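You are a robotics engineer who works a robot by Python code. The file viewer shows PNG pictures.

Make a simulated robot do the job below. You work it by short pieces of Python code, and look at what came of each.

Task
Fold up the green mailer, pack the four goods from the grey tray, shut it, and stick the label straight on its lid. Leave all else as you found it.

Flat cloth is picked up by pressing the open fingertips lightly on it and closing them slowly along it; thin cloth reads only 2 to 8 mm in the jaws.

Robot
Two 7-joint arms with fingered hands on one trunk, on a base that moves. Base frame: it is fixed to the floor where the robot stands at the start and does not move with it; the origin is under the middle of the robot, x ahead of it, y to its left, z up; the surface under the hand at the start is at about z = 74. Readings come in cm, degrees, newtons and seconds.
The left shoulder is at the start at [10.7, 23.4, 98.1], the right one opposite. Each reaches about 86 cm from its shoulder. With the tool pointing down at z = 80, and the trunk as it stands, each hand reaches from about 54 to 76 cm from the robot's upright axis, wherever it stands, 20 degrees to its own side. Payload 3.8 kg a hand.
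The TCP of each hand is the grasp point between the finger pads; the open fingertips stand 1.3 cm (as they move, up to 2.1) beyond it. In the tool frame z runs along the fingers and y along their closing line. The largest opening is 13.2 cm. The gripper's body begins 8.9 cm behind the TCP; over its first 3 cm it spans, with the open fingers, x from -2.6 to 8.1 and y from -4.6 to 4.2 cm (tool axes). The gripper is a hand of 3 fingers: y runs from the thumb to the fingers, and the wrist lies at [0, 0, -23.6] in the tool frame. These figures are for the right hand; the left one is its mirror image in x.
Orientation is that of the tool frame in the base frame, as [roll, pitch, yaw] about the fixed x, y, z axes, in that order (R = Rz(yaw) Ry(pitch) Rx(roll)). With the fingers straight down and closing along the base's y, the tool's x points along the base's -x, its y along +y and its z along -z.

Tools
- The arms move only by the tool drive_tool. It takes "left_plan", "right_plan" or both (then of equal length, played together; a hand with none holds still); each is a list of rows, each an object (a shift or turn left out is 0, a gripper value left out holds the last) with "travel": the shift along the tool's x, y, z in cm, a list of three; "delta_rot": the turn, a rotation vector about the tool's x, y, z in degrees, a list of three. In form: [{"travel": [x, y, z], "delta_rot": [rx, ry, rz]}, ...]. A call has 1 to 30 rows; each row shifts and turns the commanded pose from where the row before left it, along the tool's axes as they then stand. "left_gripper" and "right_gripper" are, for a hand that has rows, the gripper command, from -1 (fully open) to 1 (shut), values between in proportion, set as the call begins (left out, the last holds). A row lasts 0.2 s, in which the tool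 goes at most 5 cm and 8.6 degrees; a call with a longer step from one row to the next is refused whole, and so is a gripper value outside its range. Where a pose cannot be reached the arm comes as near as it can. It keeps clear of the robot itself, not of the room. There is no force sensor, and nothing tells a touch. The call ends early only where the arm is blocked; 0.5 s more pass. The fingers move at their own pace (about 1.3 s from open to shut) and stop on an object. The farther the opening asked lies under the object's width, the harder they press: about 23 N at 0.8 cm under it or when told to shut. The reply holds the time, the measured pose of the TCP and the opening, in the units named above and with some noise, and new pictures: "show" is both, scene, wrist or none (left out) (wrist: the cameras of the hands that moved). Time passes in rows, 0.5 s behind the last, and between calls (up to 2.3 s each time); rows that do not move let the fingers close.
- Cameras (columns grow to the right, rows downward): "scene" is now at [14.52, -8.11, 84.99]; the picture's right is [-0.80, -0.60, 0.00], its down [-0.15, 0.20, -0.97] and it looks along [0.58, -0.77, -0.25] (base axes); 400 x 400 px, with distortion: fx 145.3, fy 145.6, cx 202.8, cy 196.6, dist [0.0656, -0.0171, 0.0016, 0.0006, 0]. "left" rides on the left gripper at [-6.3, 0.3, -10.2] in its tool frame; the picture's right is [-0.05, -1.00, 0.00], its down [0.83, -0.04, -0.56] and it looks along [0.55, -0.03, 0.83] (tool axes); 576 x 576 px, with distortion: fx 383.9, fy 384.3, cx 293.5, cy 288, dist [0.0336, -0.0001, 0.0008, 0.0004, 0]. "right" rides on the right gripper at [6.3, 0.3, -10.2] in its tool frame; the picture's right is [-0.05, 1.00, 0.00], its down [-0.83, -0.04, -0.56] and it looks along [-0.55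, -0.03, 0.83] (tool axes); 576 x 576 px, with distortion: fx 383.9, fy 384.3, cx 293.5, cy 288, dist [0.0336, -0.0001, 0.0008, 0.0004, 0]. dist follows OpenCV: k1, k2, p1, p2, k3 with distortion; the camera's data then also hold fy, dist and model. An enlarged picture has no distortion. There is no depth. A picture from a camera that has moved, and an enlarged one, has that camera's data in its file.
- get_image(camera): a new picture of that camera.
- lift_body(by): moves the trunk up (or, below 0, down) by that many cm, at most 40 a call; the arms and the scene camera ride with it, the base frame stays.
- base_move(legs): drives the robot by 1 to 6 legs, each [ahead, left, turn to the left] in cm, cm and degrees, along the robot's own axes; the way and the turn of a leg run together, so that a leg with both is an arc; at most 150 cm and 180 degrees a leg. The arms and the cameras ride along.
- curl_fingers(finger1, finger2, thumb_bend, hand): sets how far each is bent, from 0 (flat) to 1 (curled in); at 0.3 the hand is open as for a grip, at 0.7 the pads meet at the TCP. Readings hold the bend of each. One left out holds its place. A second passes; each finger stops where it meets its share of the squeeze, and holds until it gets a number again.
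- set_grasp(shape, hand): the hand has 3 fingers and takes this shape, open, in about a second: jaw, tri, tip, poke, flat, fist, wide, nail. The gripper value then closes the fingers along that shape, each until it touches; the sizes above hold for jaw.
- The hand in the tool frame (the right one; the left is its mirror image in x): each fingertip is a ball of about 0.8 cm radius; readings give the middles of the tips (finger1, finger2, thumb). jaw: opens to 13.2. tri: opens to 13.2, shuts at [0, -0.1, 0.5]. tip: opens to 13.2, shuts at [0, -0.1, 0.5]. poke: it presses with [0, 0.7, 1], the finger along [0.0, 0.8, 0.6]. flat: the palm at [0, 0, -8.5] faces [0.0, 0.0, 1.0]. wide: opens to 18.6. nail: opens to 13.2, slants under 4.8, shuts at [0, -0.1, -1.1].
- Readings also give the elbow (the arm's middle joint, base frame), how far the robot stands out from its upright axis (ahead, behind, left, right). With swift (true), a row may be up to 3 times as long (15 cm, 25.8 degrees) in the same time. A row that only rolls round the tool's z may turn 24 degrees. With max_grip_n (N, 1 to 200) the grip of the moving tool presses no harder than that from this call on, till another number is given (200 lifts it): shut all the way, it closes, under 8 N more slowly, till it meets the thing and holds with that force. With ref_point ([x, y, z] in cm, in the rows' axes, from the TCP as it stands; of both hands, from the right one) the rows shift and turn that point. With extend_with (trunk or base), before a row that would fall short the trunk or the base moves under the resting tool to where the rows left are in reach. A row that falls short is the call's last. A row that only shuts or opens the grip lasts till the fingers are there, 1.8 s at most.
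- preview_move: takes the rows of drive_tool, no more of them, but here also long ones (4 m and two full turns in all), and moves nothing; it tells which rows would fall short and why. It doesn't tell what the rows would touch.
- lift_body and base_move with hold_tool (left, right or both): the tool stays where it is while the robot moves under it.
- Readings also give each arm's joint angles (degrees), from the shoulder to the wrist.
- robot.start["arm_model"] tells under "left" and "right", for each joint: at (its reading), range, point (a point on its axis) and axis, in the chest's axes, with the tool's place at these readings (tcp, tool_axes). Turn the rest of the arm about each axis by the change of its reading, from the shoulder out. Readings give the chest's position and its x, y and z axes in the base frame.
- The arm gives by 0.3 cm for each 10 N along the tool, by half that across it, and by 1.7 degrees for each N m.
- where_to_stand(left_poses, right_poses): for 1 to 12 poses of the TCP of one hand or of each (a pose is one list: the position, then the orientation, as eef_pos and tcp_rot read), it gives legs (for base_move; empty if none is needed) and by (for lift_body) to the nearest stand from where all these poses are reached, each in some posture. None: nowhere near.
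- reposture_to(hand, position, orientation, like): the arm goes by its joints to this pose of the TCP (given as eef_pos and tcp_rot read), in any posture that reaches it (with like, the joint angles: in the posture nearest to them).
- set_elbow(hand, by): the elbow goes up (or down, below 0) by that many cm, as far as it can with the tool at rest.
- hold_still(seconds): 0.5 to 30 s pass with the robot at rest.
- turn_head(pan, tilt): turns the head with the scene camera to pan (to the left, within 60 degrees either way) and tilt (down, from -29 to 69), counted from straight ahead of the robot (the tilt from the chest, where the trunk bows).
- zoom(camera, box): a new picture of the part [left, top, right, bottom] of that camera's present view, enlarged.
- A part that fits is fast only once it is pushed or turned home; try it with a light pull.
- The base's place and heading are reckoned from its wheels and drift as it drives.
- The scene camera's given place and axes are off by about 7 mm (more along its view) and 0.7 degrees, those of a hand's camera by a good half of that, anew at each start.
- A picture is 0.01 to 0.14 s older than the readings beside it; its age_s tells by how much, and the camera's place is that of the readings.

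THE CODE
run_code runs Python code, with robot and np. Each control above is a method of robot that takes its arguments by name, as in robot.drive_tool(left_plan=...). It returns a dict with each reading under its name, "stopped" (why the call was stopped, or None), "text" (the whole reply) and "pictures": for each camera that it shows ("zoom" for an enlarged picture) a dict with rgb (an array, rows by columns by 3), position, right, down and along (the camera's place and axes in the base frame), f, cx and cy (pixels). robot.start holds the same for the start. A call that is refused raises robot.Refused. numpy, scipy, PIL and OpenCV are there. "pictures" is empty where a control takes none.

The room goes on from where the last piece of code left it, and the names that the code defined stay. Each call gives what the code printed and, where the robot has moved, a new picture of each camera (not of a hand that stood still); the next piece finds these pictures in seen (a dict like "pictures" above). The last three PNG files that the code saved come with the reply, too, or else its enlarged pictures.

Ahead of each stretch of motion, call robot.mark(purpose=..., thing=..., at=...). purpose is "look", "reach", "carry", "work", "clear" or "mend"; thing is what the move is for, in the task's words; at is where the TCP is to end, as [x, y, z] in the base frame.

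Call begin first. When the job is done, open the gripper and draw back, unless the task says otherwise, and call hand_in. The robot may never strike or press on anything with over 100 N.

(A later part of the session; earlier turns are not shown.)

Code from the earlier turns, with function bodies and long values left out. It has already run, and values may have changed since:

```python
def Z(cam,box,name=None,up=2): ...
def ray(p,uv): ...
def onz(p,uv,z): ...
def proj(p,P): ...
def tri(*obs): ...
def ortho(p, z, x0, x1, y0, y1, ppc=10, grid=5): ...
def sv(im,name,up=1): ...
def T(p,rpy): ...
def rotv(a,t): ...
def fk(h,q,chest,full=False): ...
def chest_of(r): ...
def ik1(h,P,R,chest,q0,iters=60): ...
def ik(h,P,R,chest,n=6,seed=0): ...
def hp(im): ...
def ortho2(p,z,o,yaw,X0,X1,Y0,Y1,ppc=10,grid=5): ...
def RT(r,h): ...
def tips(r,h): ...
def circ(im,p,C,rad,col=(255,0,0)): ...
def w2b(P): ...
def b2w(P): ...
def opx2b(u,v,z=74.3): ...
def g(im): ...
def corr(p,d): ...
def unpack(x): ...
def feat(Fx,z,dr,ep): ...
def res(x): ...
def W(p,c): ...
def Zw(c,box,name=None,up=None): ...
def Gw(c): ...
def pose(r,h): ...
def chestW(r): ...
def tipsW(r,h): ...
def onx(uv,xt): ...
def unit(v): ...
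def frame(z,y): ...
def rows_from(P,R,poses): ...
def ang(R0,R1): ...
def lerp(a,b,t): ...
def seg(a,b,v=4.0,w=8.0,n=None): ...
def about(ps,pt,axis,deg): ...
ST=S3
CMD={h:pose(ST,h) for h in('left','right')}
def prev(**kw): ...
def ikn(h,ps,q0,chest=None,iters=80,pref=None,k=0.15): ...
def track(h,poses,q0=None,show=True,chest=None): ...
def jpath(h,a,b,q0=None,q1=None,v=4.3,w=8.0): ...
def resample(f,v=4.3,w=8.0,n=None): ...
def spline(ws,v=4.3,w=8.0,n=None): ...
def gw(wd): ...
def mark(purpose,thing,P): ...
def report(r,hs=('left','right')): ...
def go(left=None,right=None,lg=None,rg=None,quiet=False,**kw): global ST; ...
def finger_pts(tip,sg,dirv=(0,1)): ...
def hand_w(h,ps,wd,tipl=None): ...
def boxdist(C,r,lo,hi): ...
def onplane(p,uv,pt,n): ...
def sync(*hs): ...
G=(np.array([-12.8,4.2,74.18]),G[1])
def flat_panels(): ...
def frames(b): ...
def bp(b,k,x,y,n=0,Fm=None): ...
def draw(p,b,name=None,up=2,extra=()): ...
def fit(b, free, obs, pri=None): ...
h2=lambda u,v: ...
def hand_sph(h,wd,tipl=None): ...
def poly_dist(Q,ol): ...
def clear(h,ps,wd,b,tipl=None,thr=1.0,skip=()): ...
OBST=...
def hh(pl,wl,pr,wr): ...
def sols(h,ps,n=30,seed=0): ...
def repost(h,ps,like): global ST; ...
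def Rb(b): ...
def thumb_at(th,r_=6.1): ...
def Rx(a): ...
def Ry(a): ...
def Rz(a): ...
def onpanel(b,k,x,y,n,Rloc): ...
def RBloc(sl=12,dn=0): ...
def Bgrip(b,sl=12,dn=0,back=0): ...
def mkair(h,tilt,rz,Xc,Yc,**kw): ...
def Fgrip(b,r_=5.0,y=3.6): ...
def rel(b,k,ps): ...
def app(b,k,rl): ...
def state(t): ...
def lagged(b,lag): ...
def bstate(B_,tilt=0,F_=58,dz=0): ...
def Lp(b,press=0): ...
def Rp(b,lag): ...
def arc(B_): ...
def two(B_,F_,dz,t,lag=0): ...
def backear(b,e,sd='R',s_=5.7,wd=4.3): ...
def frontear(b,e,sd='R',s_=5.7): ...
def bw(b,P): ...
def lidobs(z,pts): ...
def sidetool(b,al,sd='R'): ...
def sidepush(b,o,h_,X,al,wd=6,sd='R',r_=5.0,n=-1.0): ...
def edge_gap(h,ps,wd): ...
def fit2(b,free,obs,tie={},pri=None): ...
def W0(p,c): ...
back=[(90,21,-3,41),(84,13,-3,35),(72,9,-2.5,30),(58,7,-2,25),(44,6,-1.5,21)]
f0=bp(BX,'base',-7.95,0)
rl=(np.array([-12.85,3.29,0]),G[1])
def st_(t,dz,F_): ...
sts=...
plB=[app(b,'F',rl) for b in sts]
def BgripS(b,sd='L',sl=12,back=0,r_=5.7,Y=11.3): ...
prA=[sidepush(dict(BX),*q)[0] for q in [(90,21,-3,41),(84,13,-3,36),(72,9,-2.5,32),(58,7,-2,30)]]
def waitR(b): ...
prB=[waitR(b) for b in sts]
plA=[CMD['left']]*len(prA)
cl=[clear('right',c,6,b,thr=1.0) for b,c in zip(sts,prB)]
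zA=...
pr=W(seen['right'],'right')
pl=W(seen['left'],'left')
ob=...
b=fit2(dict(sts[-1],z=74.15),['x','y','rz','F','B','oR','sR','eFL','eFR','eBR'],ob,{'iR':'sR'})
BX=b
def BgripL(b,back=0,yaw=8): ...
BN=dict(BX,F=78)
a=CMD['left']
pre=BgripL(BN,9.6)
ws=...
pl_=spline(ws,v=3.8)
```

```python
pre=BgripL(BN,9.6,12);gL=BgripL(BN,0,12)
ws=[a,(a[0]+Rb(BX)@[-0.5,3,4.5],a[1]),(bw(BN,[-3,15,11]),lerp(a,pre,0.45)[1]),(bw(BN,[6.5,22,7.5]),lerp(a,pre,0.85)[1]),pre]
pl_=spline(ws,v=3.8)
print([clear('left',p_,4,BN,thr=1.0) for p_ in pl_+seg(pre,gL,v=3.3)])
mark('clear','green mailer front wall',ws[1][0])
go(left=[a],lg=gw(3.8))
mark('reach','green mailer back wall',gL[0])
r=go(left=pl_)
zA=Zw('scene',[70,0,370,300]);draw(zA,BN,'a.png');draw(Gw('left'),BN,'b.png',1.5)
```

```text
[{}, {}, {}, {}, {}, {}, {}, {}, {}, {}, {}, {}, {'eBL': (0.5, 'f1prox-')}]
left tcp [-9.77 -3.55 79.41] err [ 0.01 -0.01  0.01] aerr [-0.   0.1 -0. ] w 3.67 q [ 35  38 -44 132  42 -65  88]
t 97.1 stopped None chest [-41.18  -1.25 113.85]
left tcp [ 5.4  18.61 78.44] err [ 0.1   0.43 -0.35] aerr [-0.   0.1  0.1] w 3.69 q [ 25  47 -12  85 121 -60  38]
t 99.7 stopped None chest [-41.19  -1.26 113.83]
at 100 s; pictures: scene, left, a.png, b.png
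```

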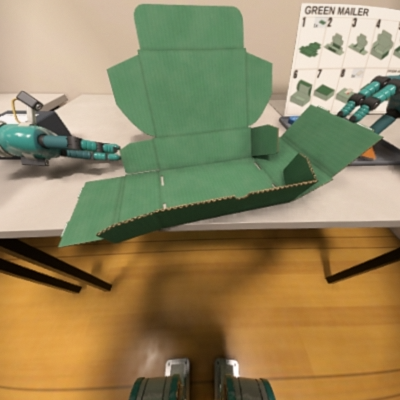

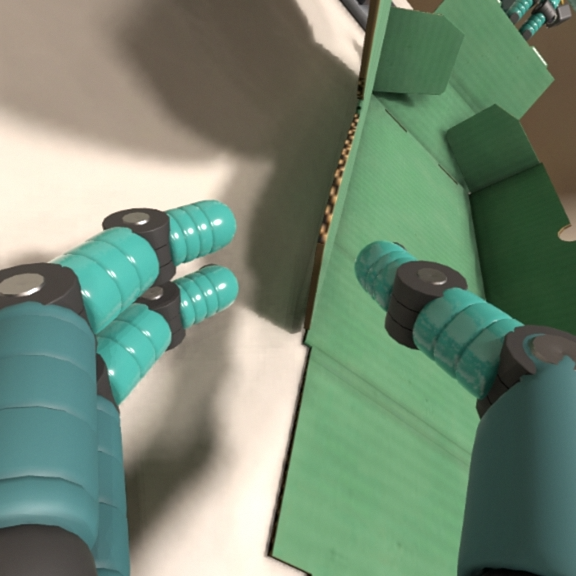

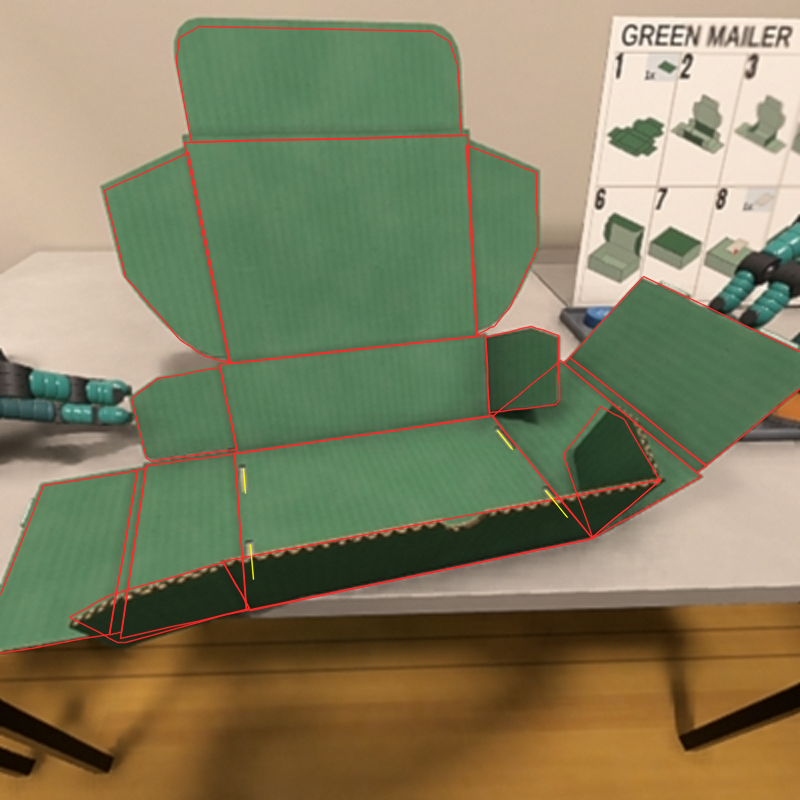

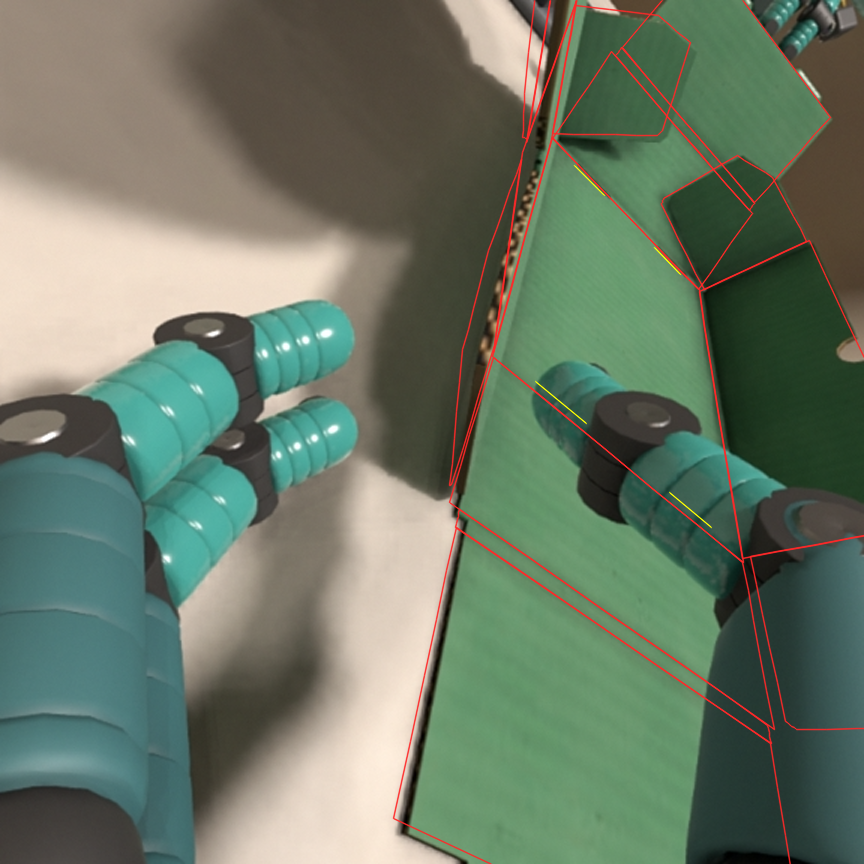

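```python
sync('left');BN=dict(BN,B=57,x=BN['x']+0.05)
gL=BgripL(BN,0,12)
go(left=seg(CMD['left'],gL,v=3.3))
r=go(left=[gL],lg=1.0);print(r['left_fingertips'])
def Lb(b,lag,dz=0):
    P,R=BgripL(b,0,12);return P+[0,0,dz],rotv(Rb(b)@[0,-1,0],np.radians(lag))@R
if r['left_width']<0.5:
    sync('left')
    pl_=[Lb(dict(BN,B=B_,x=BN['x']+dx),lag,dz) for B_,lag,dx,dz in((62,3,0,0.15),(67,6,0.1,0.2),(73,8,0.2,0.2),(79,10,0.3,0.15),(85,12,0.4,0.1),(91,14,0.5,0.0))]
    mark('work','green mailer back wall',pl_[-1][0])
    r=go(left=pl_);print(r['left_fingertips'])
    zA=Zw('scene',[70,0,370,300],'b.png');draw(zA,dict(BN,B=91,x=BN['x']+0.5),'a.png')
```

```text
left tcp [ 7.42  8.4  78.93] err [ 0.05 -0.4  -0.  ] aerr [-0.3  0.2  0.1] w 3.69 q [ 32  40 -20  89 111 -50  46]
t 101.1 stopped None chest [-41.18  -1.24 113.83]
left tcp [ 7.41  8.42 78.91] err [ 0.04 -0.38 -0.02] aerr [-0.3  0.2 -0. ] w 0.0 q [ 32  40 -20  89 111 -50  46]
t 103.0 stopped None chest [-41.16  -1.26 113.83]
[[-1.17, 0.72, 0.52], [1.17, 0.66, 0.64], [0.07, -0.73, 0.45]]
left tcp [ 4.78  8.07 80.06] err [0.03 0.01 0.21] aerr [ 0.1 -0.2  0.1] w 0.0 q [ 18  32 -13 101 104 -41  -2]
t 104.6 stopped None chest [-41.17  -1.26 113.81]
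[[-1.21, 0.89, 0.46], [1.18, 0.46, 0.48], [-0.05, -0.69, 0.37]]
at 105 s; pictures: scene, left, b.png, a.png
```

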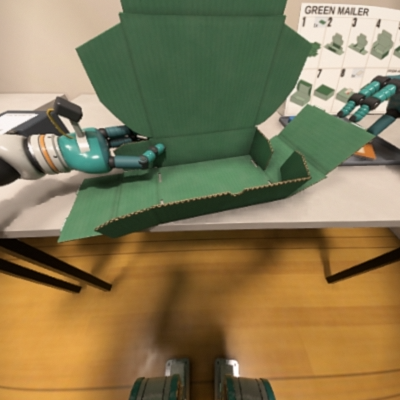

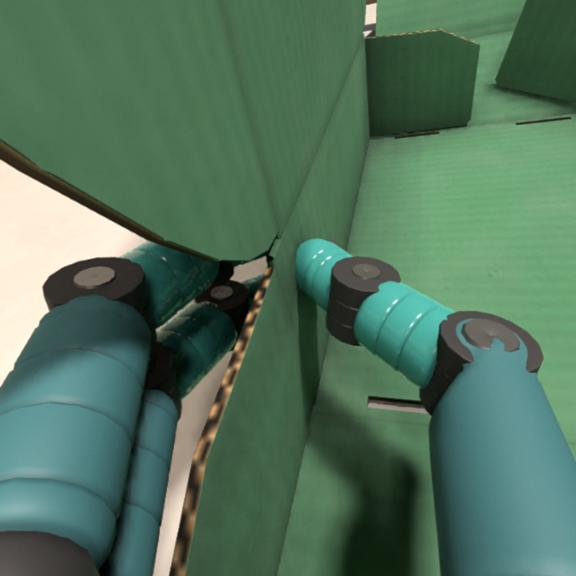

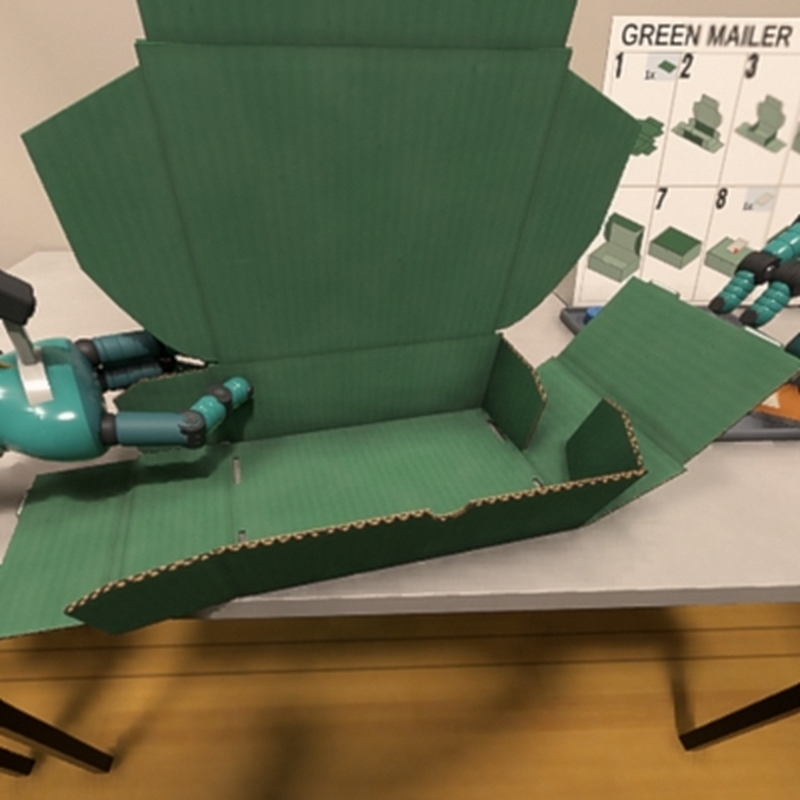

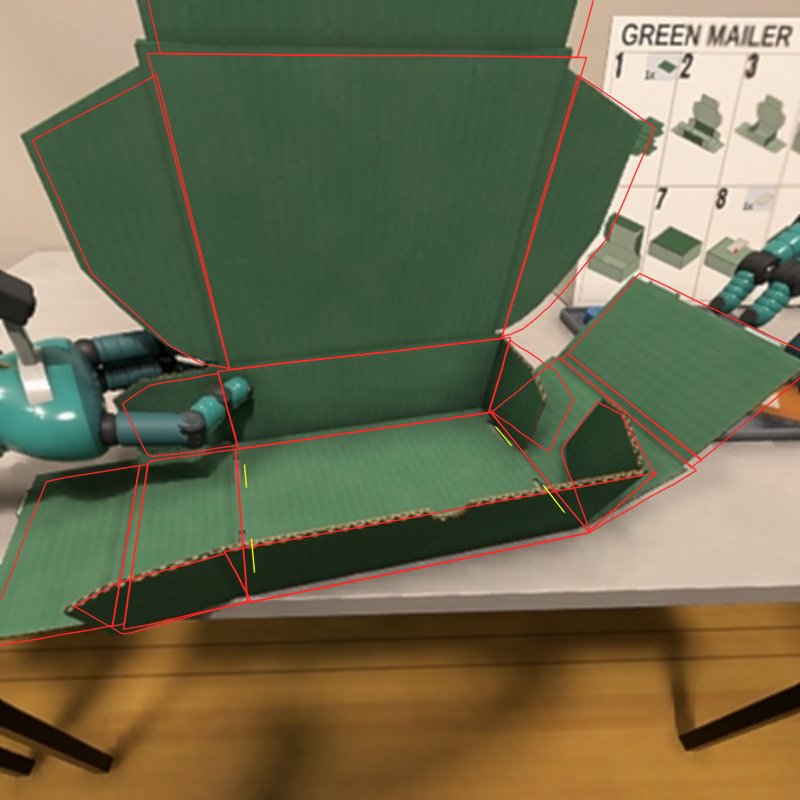

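```python
pl=W(seen['left'],'left')
ob=lidobs(zA,[(22,135),(135,40),(573,48),(643,122)])+[(zA,h2(643,472),'F',-15.25,-12.05),(zA,h2(469,505),'F',-15.25,-1.05),(zA,h2(65,610),'eFL',-13.5,19.5),(zA,h2(37,476),'iL',7.35,27.45),(zA,h2(634,277),'iR',7.35,-27.45),(zA,h2(686,468),'oR',-8.05,-19.65),(zA,h2(546,398),'eBR',13.5,-19.5),(zA,h2(607,399),'eFR',-13.5,-19.5),(zA,h2(488,421),'base',5.7,-11.7,.14),(zA,h2(236,457),'base',5.7,11.7,.14),(zA,h2(500,334),'B',15.3,-12.05),(pl,[368,401],'base',5.7,11.7,.14),(pl,[439,131],'base',2.7,-11.7,.14),(pl,[479,46],'eBR',13.5,-19.5)]
b=fit2(dict(BN,B=90),['x','y','z','rx','ry','rz','F','B','lid','oR','sR','eFL','eFR','eBR'],ob,{'iR':'sR'})
print(rel(b,'B',pose(ST,'left'))[0]);draw(zA,b,'a.png');draw(pl,b,'b.png',1.5)
BX=dict(b,z=74.15,rx=0,ry=0)
def roll(b,h_,wd,sd='R',X=0.,r_=5.0,o=90,gap=0.15):
    # fingers on the inner panel, thumb against the outer wall
    sg=-1 if sd=='R' else 1
    bb=dict(b);bb['o'+sd]=o;bb['s'+sd]=h_;bb['i'+sd]=h_
    T=bp(bb,'i'+sd,X,sg*(20.3+r_),-0.95);Tl=rel(b,'base',(T,np.eye(3)))[0]
    ds=(12.3+0.95+gap)-sg*Tl[1];D=wd+1.55
    al=np.degrees(np.arcsin(min(ds/D,1)));R=sidetool(b,al,sd)
    return (T-R@np.array([0,wd/2+0.75,0.45]),R),bb,al
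for h_,wd in((34,6),(40,6),(46,6),(52,6),(58,5.6),(64,5),(70,4.2),(76,3.2),(82,2.2),(88,1.2)):
    ps,bb,al=roll(dict(BX,eFR=90,eBR=90),h_,wd);print(h_,wd,round(al),rel(BX,'base',ps)[0],clear('right',ps,wd,bb,thr=0.8),hh(CMD['left'],0,ps,wd)[0])
```

```text
{'x': -0.1, 'y': -4.1, 'z': 74.3, 'rx': 0.2, 'ry': -0.5, 'rz': 13.4, 'F': 76.9, 'B': 90.6, 'lid': 0.1, 'oR': 40.7, 'sR': 7.8, 'eFL': -6.3, 'eFR': 68.8, 'eBR': 88.4} res [0.15 0.13 0.12 0.03 0.17 0.07 0.18 0.06 0.14 0.08 0.25 0.08 0.11 0.2  0.24 0.16 0.29 0.33]
[13.6  10.71  0.26]
34 6 50 [  0.   -10.8    8.55] {'eBR': (0.6, 'thdist-'), 'oR': (0.2, 'thdist-'), 'iR': (-0.0, 'f1dist-')} 17.7
40 6 56 [  0.   -10.49   7.94] {'eBR': (0.5, 'thdist-'), 'oR': (0.2, 'thdist-'), 'iR': (-0.0, 'f1dist-')} 17.0
46 6 61 [  0.   -10.3    7.15] {'eBR': (0.5, 'thdist-'), 'oR': (0.2, 'thdist-'), 'iR': (-0.0, 'f1dist-')} 16.4
52 6 62 [  0.   -10.24   6.13] {'eBR': (0.5, 'thdist-'), 'oR': (0.2, 'thdist-'), 'iR': (0.0, 'f1dist-')} 16.2
58 5.6 67 [ -0.   -10.27   5.36] {'eBR': (0.6, 'thdist-'), 'oR': (0.2, 'thdist-'), 'iR': (0.0, 'f1dist-')} 16.2
64 5 71 [ -0.   -10.41   4.7 ] {'eBR': (0.6, 'thdist-'), 'oR': (0.2, 'thdist-'), 'iR': (0.0, 'f1dist-')} 16.4
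70 4.2 79 [ -0.   -10.63   4.27] {'eBR': (0.5, 'thdist-'), 'oR': (0.2, 'thdist-'), 'iR': (0.0, 'f2dist-')} 16.1
76 3.2 90 [  0.   -10.83   3.99] {'eFR': (0.8, 'thdist-'), 'eBR': (0.4, 'thdist-'), 'oR': (0.0, 'thdist-'), 'iR': (0.0, 'f2dist-')} 15.4
82 2.2 90 [ -0.   -11.21   3.35] {'eFR': (0.6, 'thdist-'), 'eBR': (0.3, 'thdist-'), 'oR': (-0.1, 'thdist-'), 'iR': (0.0, 'f2dist-')} 15.9
88 1.2 90 [ -0.  -11.7   2.9] {'eFR': (0.5, 'thdist-'), 'eBR': (0.3, 'thdist-'), 'oR': (-0.1, 'thdist-'), 'iR': (0.1, 'f2dist-')} 16.6
at 105 s; pictures: a.png, b.png
```

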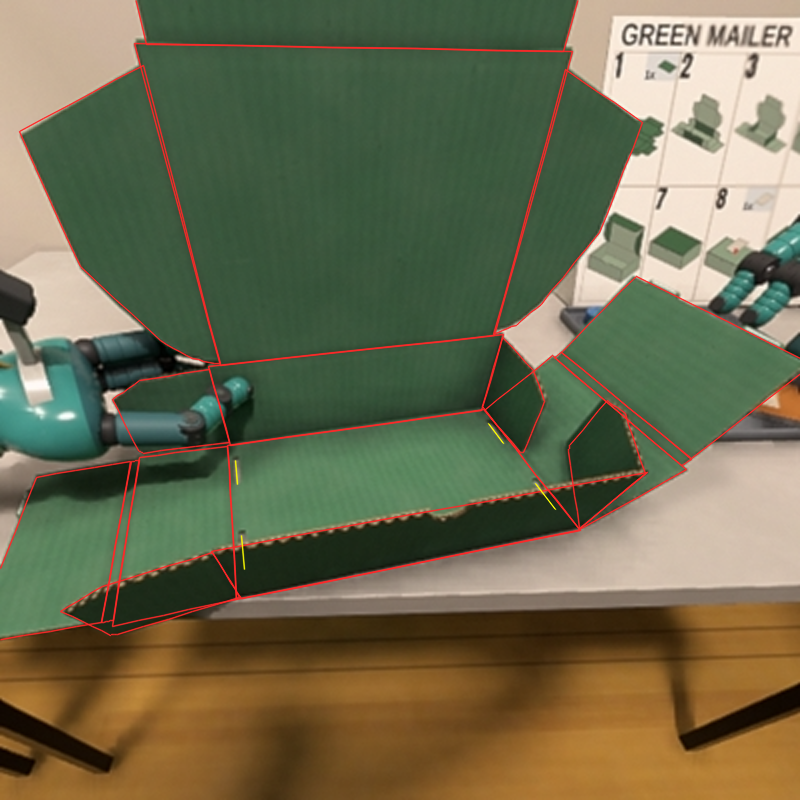

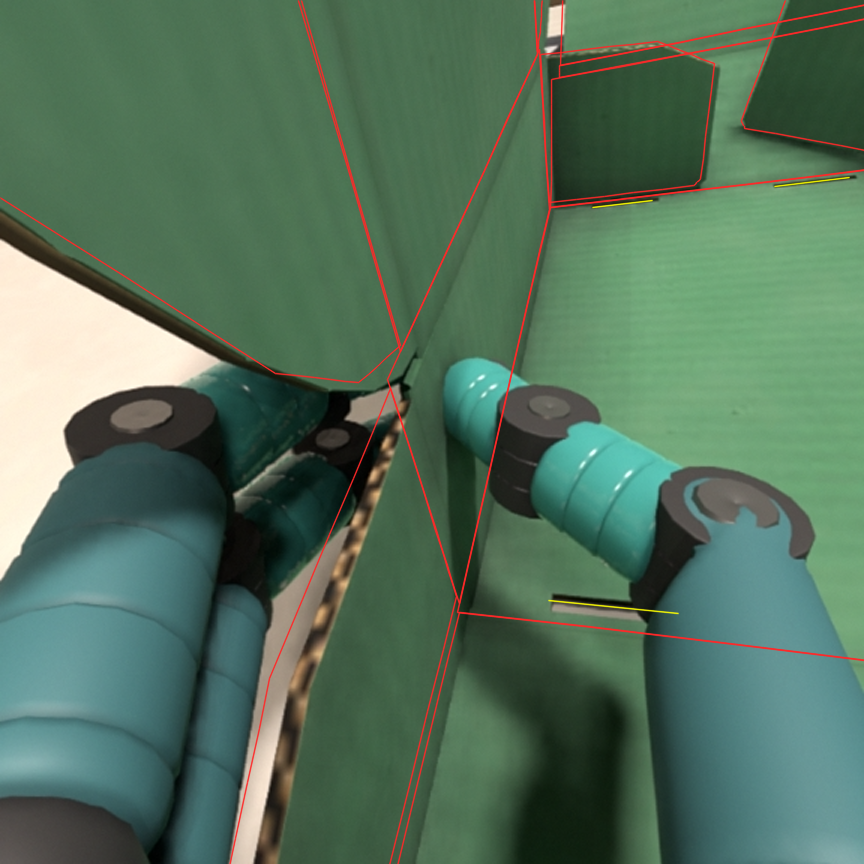

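```python
sync()
xb=Rb(BX)[:,0];L0=CMD['left']
S3_=[(44,8,-0.7,31),(56,9,-0.5,33),(68,10,0,36),(79,11,0,39),(86,12,0,41),(90,15,0,43),(90,24,0,46)]
pr_=seg(CMD['right'],sidepush(BX,41,8,-1,30,n=-1.3)[0],v=2.5)
n0=len(pr_);pr_+=[sidepush(BX,*q)[0] for q in S3_]+[roll(BX,34,6)[0],roll(BX,40,6)[0]]
Lb_=(L0[0]+0.25*xb+[0,0,-0.5],L0[1]);Lf_=(L0[0]-0.05*xb+[0,0,-0.5],L0[1])
pl_=[(L0[0]+[0,0,-0.5],L0[1])]+[Lb_]*(n0+3)+[Lf_]*5
print(len(pl_),len(pr_),[clear('right',p_,6,BX,thr=0.5,skip=('iR','oR','sR','eFR','eBR')) for p_ in pr_])
rr=prev(right=pr_+[roll(BX,60,6)[0],roll(BX,88,1.2)[0]])
if not any('short' in k for k in rr):
    mark('work','green mailer right side wall',pr_[-1][0])
    r=go(left=pl_,right=pr_)
    zA=Zw('scene',[180,70,350,240],'b.png');draw(zA,roll(dict(BX,eFR=90),40,6)[1],'a.png');zL=Zw('left',[330,0,576,200],'c.png')
```

```text
11 11 [{}, {'tray': (0.2, 'thdist')}, {}, {}, {}, {}, {}, {}, {}, {}, {}]
every row is in reach
right fingertips at the last pose, as now bent (base frame): [[38.6, -55.8, 76.6], [41.1, -55.8, 76.5], [39.6, -63.5, 76.7]]
left tcp [ 4.76  8.17 79.88] err [0.03 0.11 0.32] aerr [-0.1 -0.2  0.2] w 0.0 q [ 18  31 -12 100 104 -41  -3]
right tcp [  2.49 -14.36  82.36] err [ 0.16 -0.07  0.27] aerr [ 0.1 -0.3 -0.2] w 6.1 q [ 51  45 -25  99  85 -90 -60]
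t 107.3 stopped None chest [-41.19  -1.27 113.84]
at 107 s; pictures: scene, right, b.png, a.png, c.png
```

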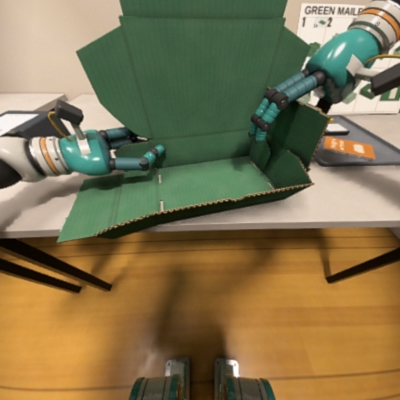

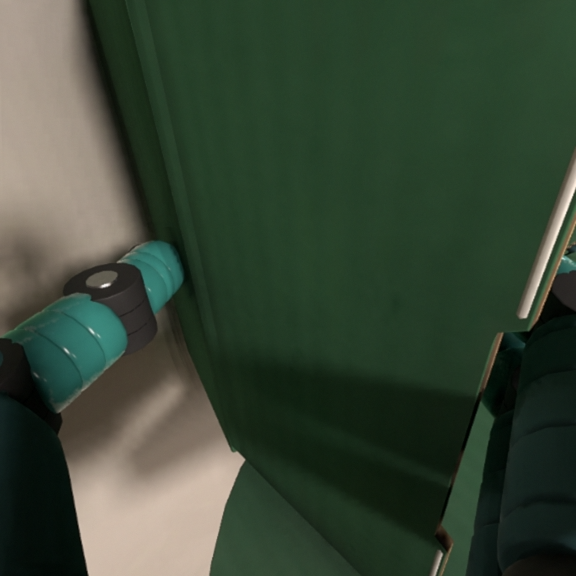

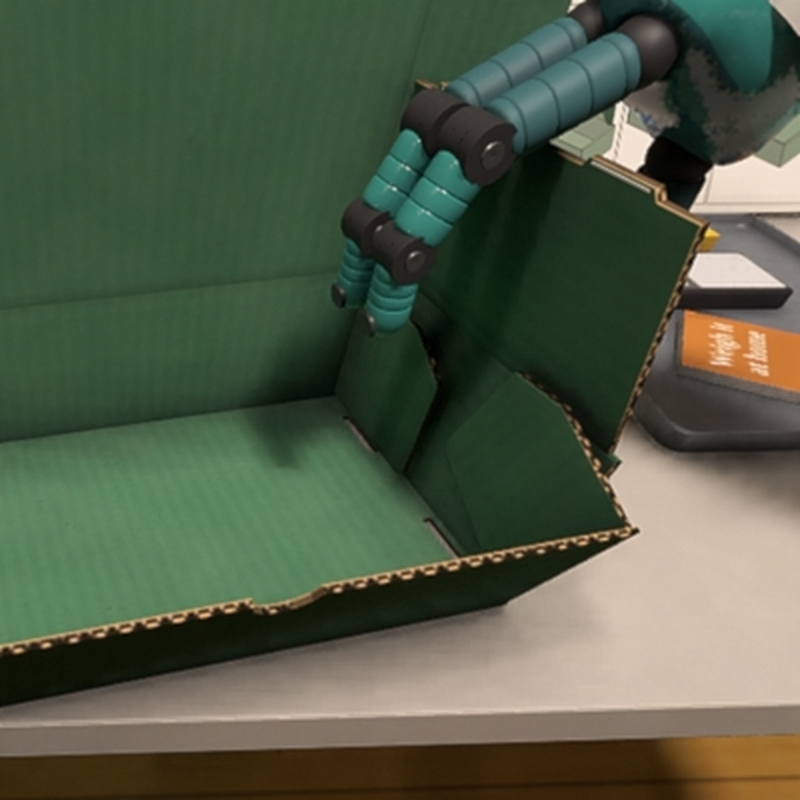

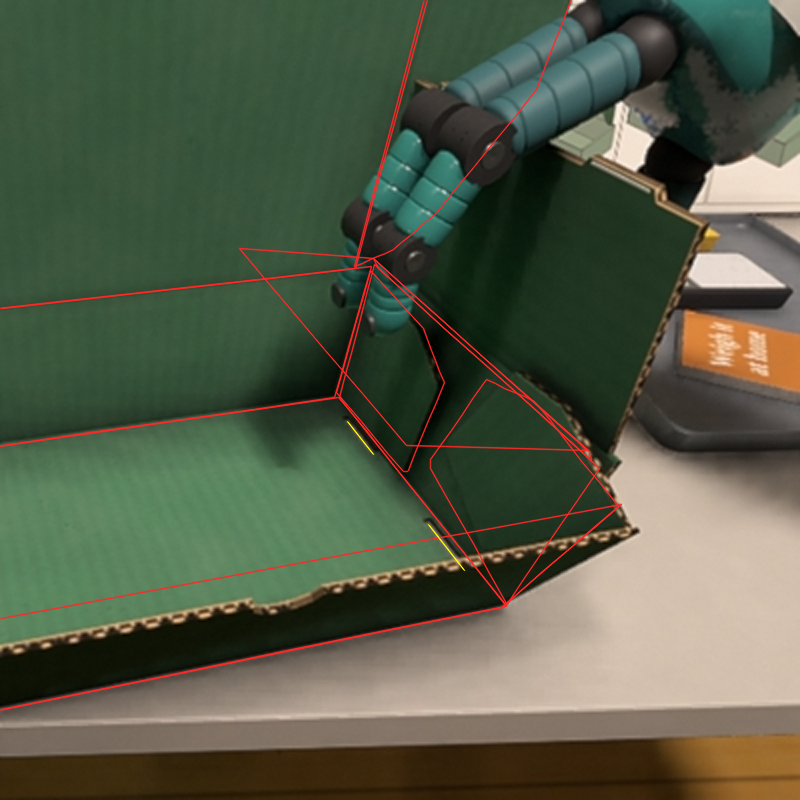

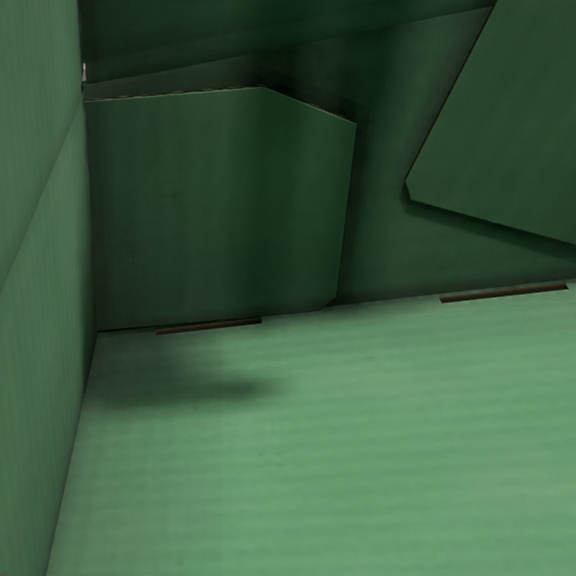

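```python
bW=dict(BX)
for p_ in [prB[-1]]+pr_[:3]:
    for t_ in([1.2,3.75,.45],[-1.2,3.75,.45]): print(rel(bW,'iR',(p_[0]+p_[1]@t_,np.eye(3)))[0],end=' ')
    print()
ob=[(zA,h2(708,225),'iR',-7.35,-27.45),(zA,h2(417,81),'iR',7.35,-27.45),(zA,h2(618,463),'oR',-8.05,-19.65),(zA,h2(634,531),'F',-15.25,-12.05),(zA,h2(325,588),'F',-15.25,-1.05),(zA,h2(506,604),'base',-7.95,-12.2),(zA,h2(519,372),'eFR',-13.5,-19.5),(zA,h2(437,382),'eBR',13.5,-19.5),(zA,h2(345,417),'base',5.7,-11.7,.14),(zL,[357,123],'eBR',13.5,-19.5),(zL,[405,185],'eFR',-8.6,-19.5),(zL,[157,331],'base',5.7,-11.7,.14),(zL,[567,287],'base',-5.7,-11.7,.14),(zL,[84,95],'B',15.3,-12.05),(Gw('right'),[233,451],'oR',8.05,-19.65,-.14)]
b=fit2(dict(BX,oR=85,F=66,eFR=88),['x','y','rz','F','B','oR','sR','eFR','eBR'],ob,{'iR':'sR'});BX=b
print(rel(b,'base',(tipsW(ST,'right')[2],np.eye(3)))[0])
```

```text
[ -2.41 -28.35  -0.97] [ -0.02 -28.28  -0.86] 
[ -2.31 -26.89  -0.98] [  0.09 -26.85  -0.93] 
[ -2.2  -25.33  -1.2 ] [  0.2  -25.33  -1.2 ] 
[ -1.9  -25.46  -0.23] [  0.5  -25.46  -0.23] 
{'x': -0.3, 'y': -4.1, 'rz': 13.5, 'F': 69.3, 'B': 91.6, 'oR': 83.8, 'sR': 9.3, 'eFR': 86.7, 'eBR': 91.2} res [0.08 0.03 0.16 0.11 0.18 0.19 0.18 0.3  0.21 0.22 0.21 0.04 0.27 0.24 0.06]
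[  0.29 -13.74   5.71]
at 107 s; pictures: none, as the robot has not moved
```

```python
def rollg(b,o,h_,X,al,ga,wd,sd='R',r_=4.8,off=0.):
    sg=-1 if sd=='R' else 1;hand='right' if sd=='R' else 'left'
    bb=dict(b);bb['o'+sd]=o;bb['s'+sd]=h_;bb['i'+sd]=h_
    R=Rz(sg*ga)@sidetool(b,al,sd);Rp_,tp=frames(bb)['i'+sd]
    P=bp(bb,'i'+sd,X,sg*(20.3+r_),-1)-R@np.array([0,wd/2+0.75,0.45])
    n=max(((P+R@np.array([x,wd/2+0.75,0.45])-tp)@Rp_[:,2]) for x in(-1.2,1.2))
    P=P-Rp_[:,2]*(n+0.95+off);return (P,R),bb
def thumb(b,ps,wd): return rel(b,'base',(ps[0]+ps[1]@np.array([0,-wd/2-0.95,0.42]),np.eye(3)))[0]
Bd=dict(BX,F=62,eFR=88,eBR=90)
D1=[(42,9,-4.3,44,40,8.5,4.8,2.2),(42,9,-4.3,44,42,8.5),(55,10,-4.3,42,46,8.5),(68,11,-4.3,42,52,8.5),(79,13,-4.3,43,57,8.5),(87,16,-4.3,46,62,8.5),(90,23,-4.3,50,64,8.5),(90,30,-4.3,54,64,8.5)]
def RG(b,q): return rollg(b,*q[:6],r_=q[6] if len(q)>6 else 4.8,off=q[7] if len(q)>7 else 0)
for q in D1:
    ps,bb=RG(Bd,q);print(q,'th',thumb(Bd,ps,q[5]),clear('right',ps,q[5],bb,thr=0.9))
Bu=dict(Bd,F=90)
for q in [(90,31,-4.3,47,55,6.2),(90,38,-4.3,51,52,6.2),(90,45,-4.3,55,49,6.2),(90,52,-4.3,58,47,6.2),(90,54,-4.3,66,45,7.4),(90,54,-4.3,66,30,7.4),(90,54,-4.3,62,15,7.4),(90,54,-4.3,55,0,7.4),(90,55,-4.3,64,0,6)]:
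    ps,bb=RG(Bu,q);print(q,'th',thumb(Bu,ps,q[5]),clear('right',ps,q[5],bb,thr=0.9))
sync('right');a=CMD['right'];st=RG(Bd,D1[0])[0]
ws=[a,(bw(BX,[0,-15,16.5]),a[1]),(bw(BX,[-1.5,-22.5,16.5]),lerp(a,st,0.3)[1]),(bw(BX,[-5,-28,11.5]),lerp(a,st,0.7)[1]),st]
pr0=spline(ws,v=4)
for i,p_ in enumerate(pr0): print(rel(BX,'base',p_)[0],rel(dict(BX,oR=42),'iR',(p_[0]+p_[1]@[0,5,.45],np.eye(3)))[0],clear('right',p_,8.5,dict(BX,oR=42),thr=1.2))
rr=prev(right=pr0+[RG(Bd,q)[0] for q in D1[1:]])
```

```text
(42, 9, -4.3, 44, 40, 8.5, 4.8, 2.2) th [ -8.87 -29.32   0.35] {'table': (-0.2, 'thdist')}
(42, 9, -4.3, 44, 42, 8.5) th [ -9.06 -27.28   1.44] {'iR': (-0.2, 'f1mid-'), 'table': (0.9, 'thdist')}
(55, 10, -4.3, 42, 46, 8.5) th [ -9.23 -24.51   3.22] {'iR': (-0.0, 'f1dist-')}
(68, 11, -4.3, 42, 52, 8.5) th [ -9.7  -21.29   4.69] {'iR': (-0.0, 'f1dist-')}
(79, 13, -4.3, 43, 57, 8.5) th [-10.15 -18.09   5.56] {'iR': (-0.0, 'f1dist-')}
(87, 16, -4.3, 46, 62, 8.5) th [-10.8  -15.31   6.02] {'iR': (-0.0, 'f1dist-')}
(90, 23, -4.3, 50, 64, 8.5) th [-11.34 -13.21   5.97] {'F': (0.3, 'thdist-'), 'eFR': (0.2, 'thdist-'), 'iR': (-0.0, 'f1dist-')}
(90, 30, -4.3, 54, 64, 8.5) th [-11.73 -12.19   5.63] {'F': (-0.3, 'thdist-'), 'eFR': (-0.2, 'thdist-'), 'iR': (-0.0, 'f1dist-')}
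(90, 31, -4.3, 47, 55, 6.2) th [ -9.05 -11.72   6.04] {'F': (0.1, 'thdist-'), 'eFR': (0.3, 'thdist+'), 'oR': (0.3, 'thdist+'), 'iR': (-0.0, 'f1dist-')}
(90, 38, -4.3, 51, 52, 6.2) th [ -9.15 -11.32   5.22] {'F': (0.2, 'thdist-'), 'eFR': (0.5, 'thdist+'), 'oR': (0.6, 'thdist+'), 'iR': (-0.0, 'f1dist-')}
(90, 45, -4.3, 55, 49, 6.2) th [ -9.2  -11.3    4.25] {'F': (0.2, 'thdist-'), 'eFR': (0.6, 'thdist+'), 'oR': (0.7, 'thdist+'), 'iR': (-0.0, 'f1dist-')}
(90, 52, -4.3, 58, 47, 6.2) th [ -9.21 -11.43   3.56] {'F': (0.3, 'thdist-'), 'eFR': (0.5, 'thdist+'), 'oR': (0.6, 'thdist+'), 'iR': (0.0, 'f2dist-')}
(90, 54, -4.3, 66, 45, 7.4) th [-10.19 -12.72   3.73] {'iR': (0.0, 'f2dist-')}
(90, 54, -4.3, 66, 30, 7.4) th [ -8.46 -14.07   3.65] {'oR': (0.8, 'thdist-'), 'iR': (0.0, 'f2dist-')}
(90, 54, -4.3, 62, 15, 7.4) th [ -6.38 -14.66   3.  ] {'iR': (0.0, 'f2dist-')}
(90, 54, -4.3, 55, 0, 7.4) th [ -4.3  -14.39   1.96] {'iR': (0.0, 'f1dist-')}
(90, 55, -4.3, 64, 0, 6) th [ -4.3  -13.87   3.63] {'eFR': (0.7, 'thdist-'), 'oR': (0.5, 'thdist-'), 'iR': (0.0, 'f1dist-')}
[  0.35 -11.47  11.9 ] [  0.36 -22.58  14.04] {}
[  0.25 -13.12  15.29] [  0.26 -26.34  14.27] {}
[ -0.24 -16.37  16.5 ] [ -0.04 -29.06  12.03] {'iR': (1.2, 'thdist+')}
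[ -0.97 -20.09  16.5 ] [ -0.38 -31.05   8.76] {}
[ -1.88 -23.66  16.29] [ -0.87 -32.84   5.46] {}
[ -3.43 -26.53  14.43] [ -2.02 -32.87   1.92] {}
[ -4.97 -28.    11.58] [ -3.15 -31.39  -0.95] {}
[ -6.   -27.63   8.  ] [ -3.82 -28.38  -2.61] {'iR': (1.1, 'f1dist-')}
[ -6.74 -26.79   4.39] [ -4.3  -25.06  -3.87] {'table': (-0.2, 'thdist')}
every row is in reach
right fingertips at the last pose, as now bent (base frame): [[33.9, -55.5, 84.8], [34.9, -57.7, 84.7], [28.6, -59.3, 80.3]]
at 107 s; pictures: scene
```

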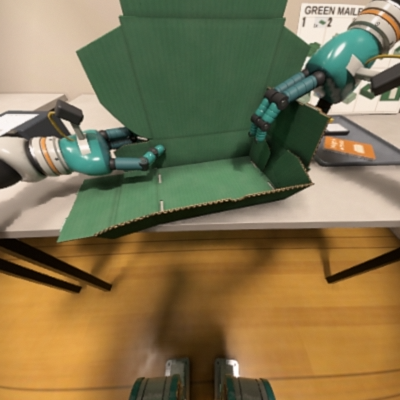

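```python
D1[0]=(42,9,-4.3,52,40,8.5,4.8,2.0);D1[1]=(44,9,-4.3,48,42,8.5);D1[2]=(55,10,-4.3,44,46,8.5)
st=RG(Bd,D1[0])[0]
ws=[a,(bw(BX,[0,-15,16.5]),a[1]),(bw(BX,[-1.5,-22.5,16.5]),lerp(a,st,0.3)[1]),(bw(BX,[-5,-28.5,11.5]),lerp(a,st,0.7)[1]),st]
pr0=spline(ws,v=4)
cl=[clear('right',p_,8.5,dict(BX,oR=42),thr=0.5) for p_ in pr0];print(cl)
if not any(cl):
    mark('mend','green mailer right side wall',st[0])
    r=go(right=pr0,rg=gw(8.5))
    zA=Zw('scene',[200,70,400,270],'b.png');draw(zA,dict(BX,oR=42),'a.png');draw(Gw('right'),dict(BX,oR=42),'c.png',1.5)
```

```text
[{}, {}, {}, {}, {}, {}, {}, {}, {}]
right tcp [ -0.92 -31.75  78.96] err [-0.14  0.15 -0.24] aerr [ 0.3  0.3 -0.1] w 8.57 q [ 14  57   2 110  84 -71 -47]
t 109.6 stopped None chest [-41.2   -1.25 113.84]
at 110 s; pictures: scene, right, b.png, a.png, c.png
```

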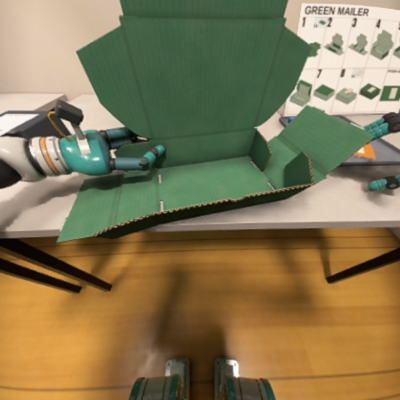

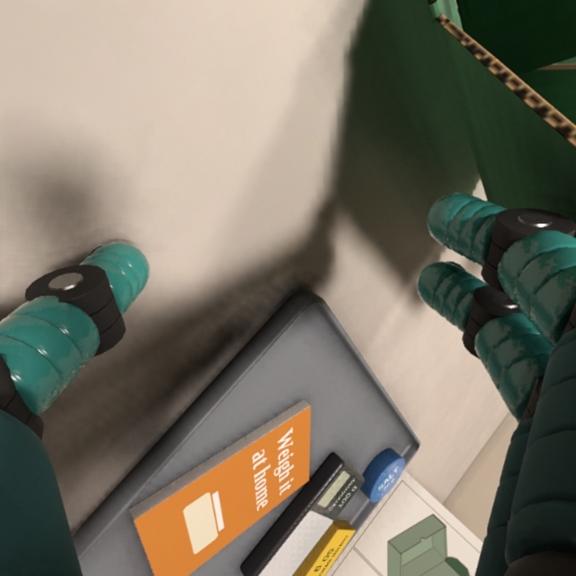

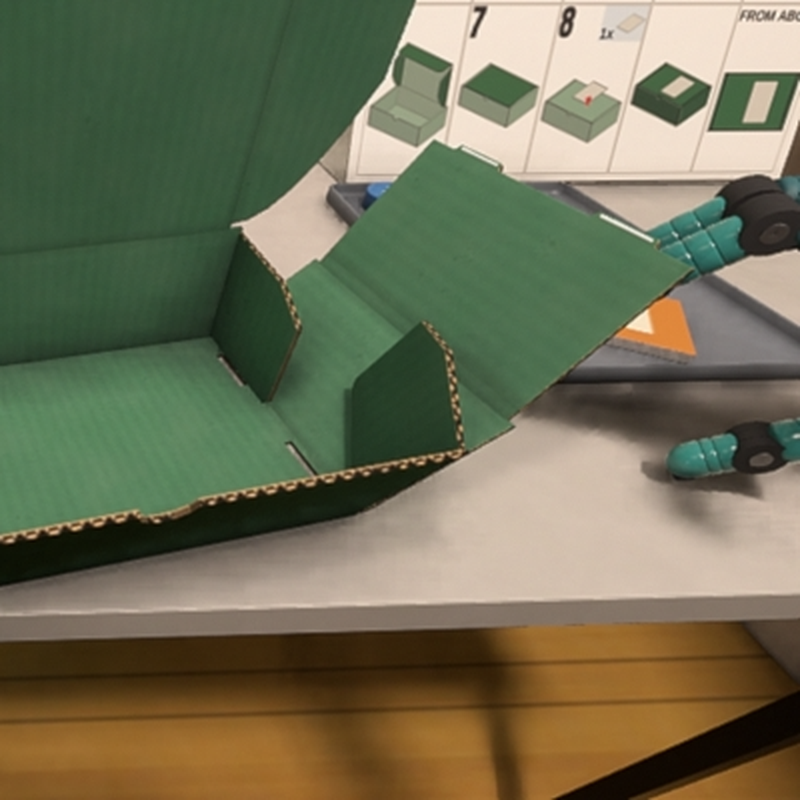

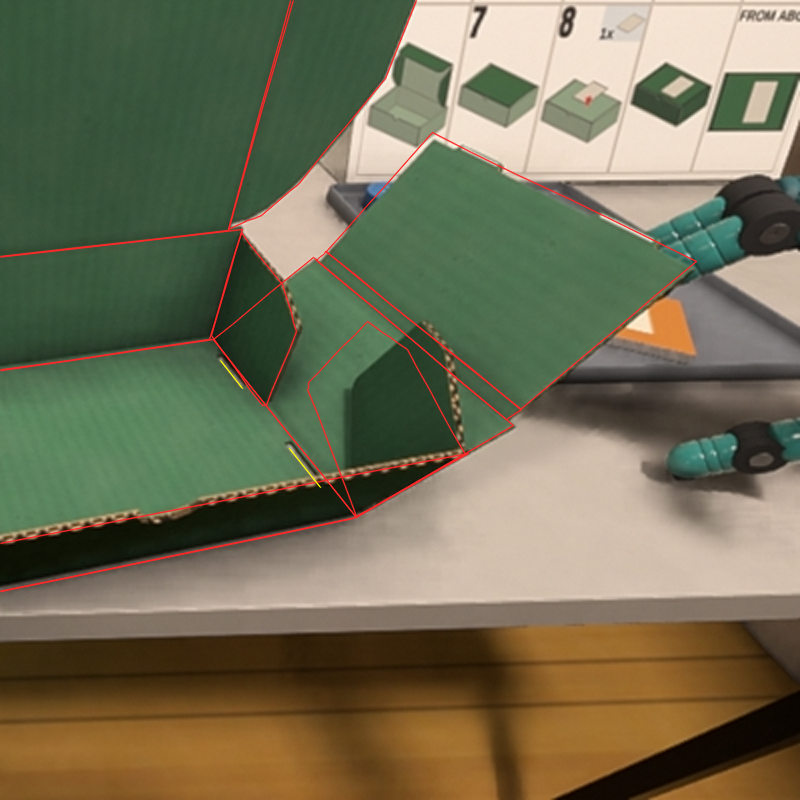

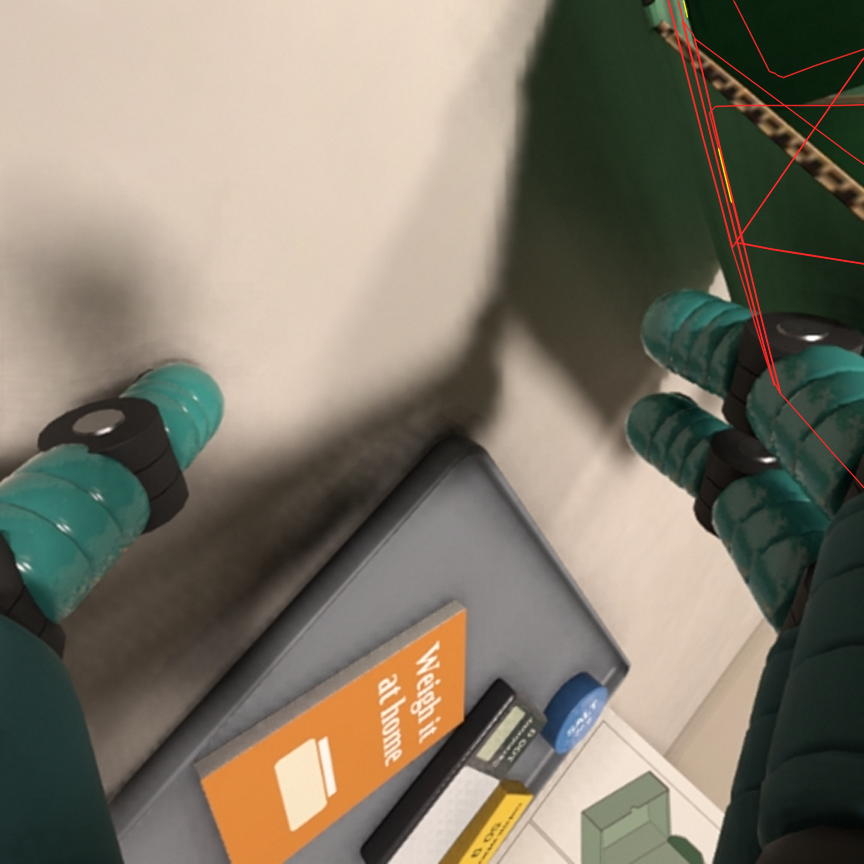

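```python
sync('right')
pr_=[RG(Bd,q)[0] for q in D1[1:]]
pr_=[lerp(CMD['right'],pr_[0],0.5)]+pr_
Lb_=(Lf_[0]+0.33*xb,Lf_[1])
pl_=[Lb_]*5+[Lf_]*3
mark('work','green mailer right side wall',pr_[-1][0])
r=go(left=pl_,right=pr_)
zA=Zw('scene',[200,70,370,240],'b.png');draw(zA,RG(dict(Bd,F=68),D1[-1])[1],'a.png');zL=Zw('left',[330,0,576,200],'c.png')
```

```text
left tcp [ 4.63  8.08 79.85] err [-0.1   0.02  0.29] aerr [ 0.1 -0.1  0.1] w 0.0 q [ 18  32 -13 101 104 -41  -2]
right tcp [ -5.98 -16.17  83.04] err [-0.22 -0.03 -0.14] aerr [ 0.1 -0.4 -0.3] w 8.72 q [  16   12   -2  144   29 -105  -13]
t 112.0 stopped None chest [-41.22  -1.11 113.69]
at 112 s; pictures: scene, right, b.png, a.png, c.png
```

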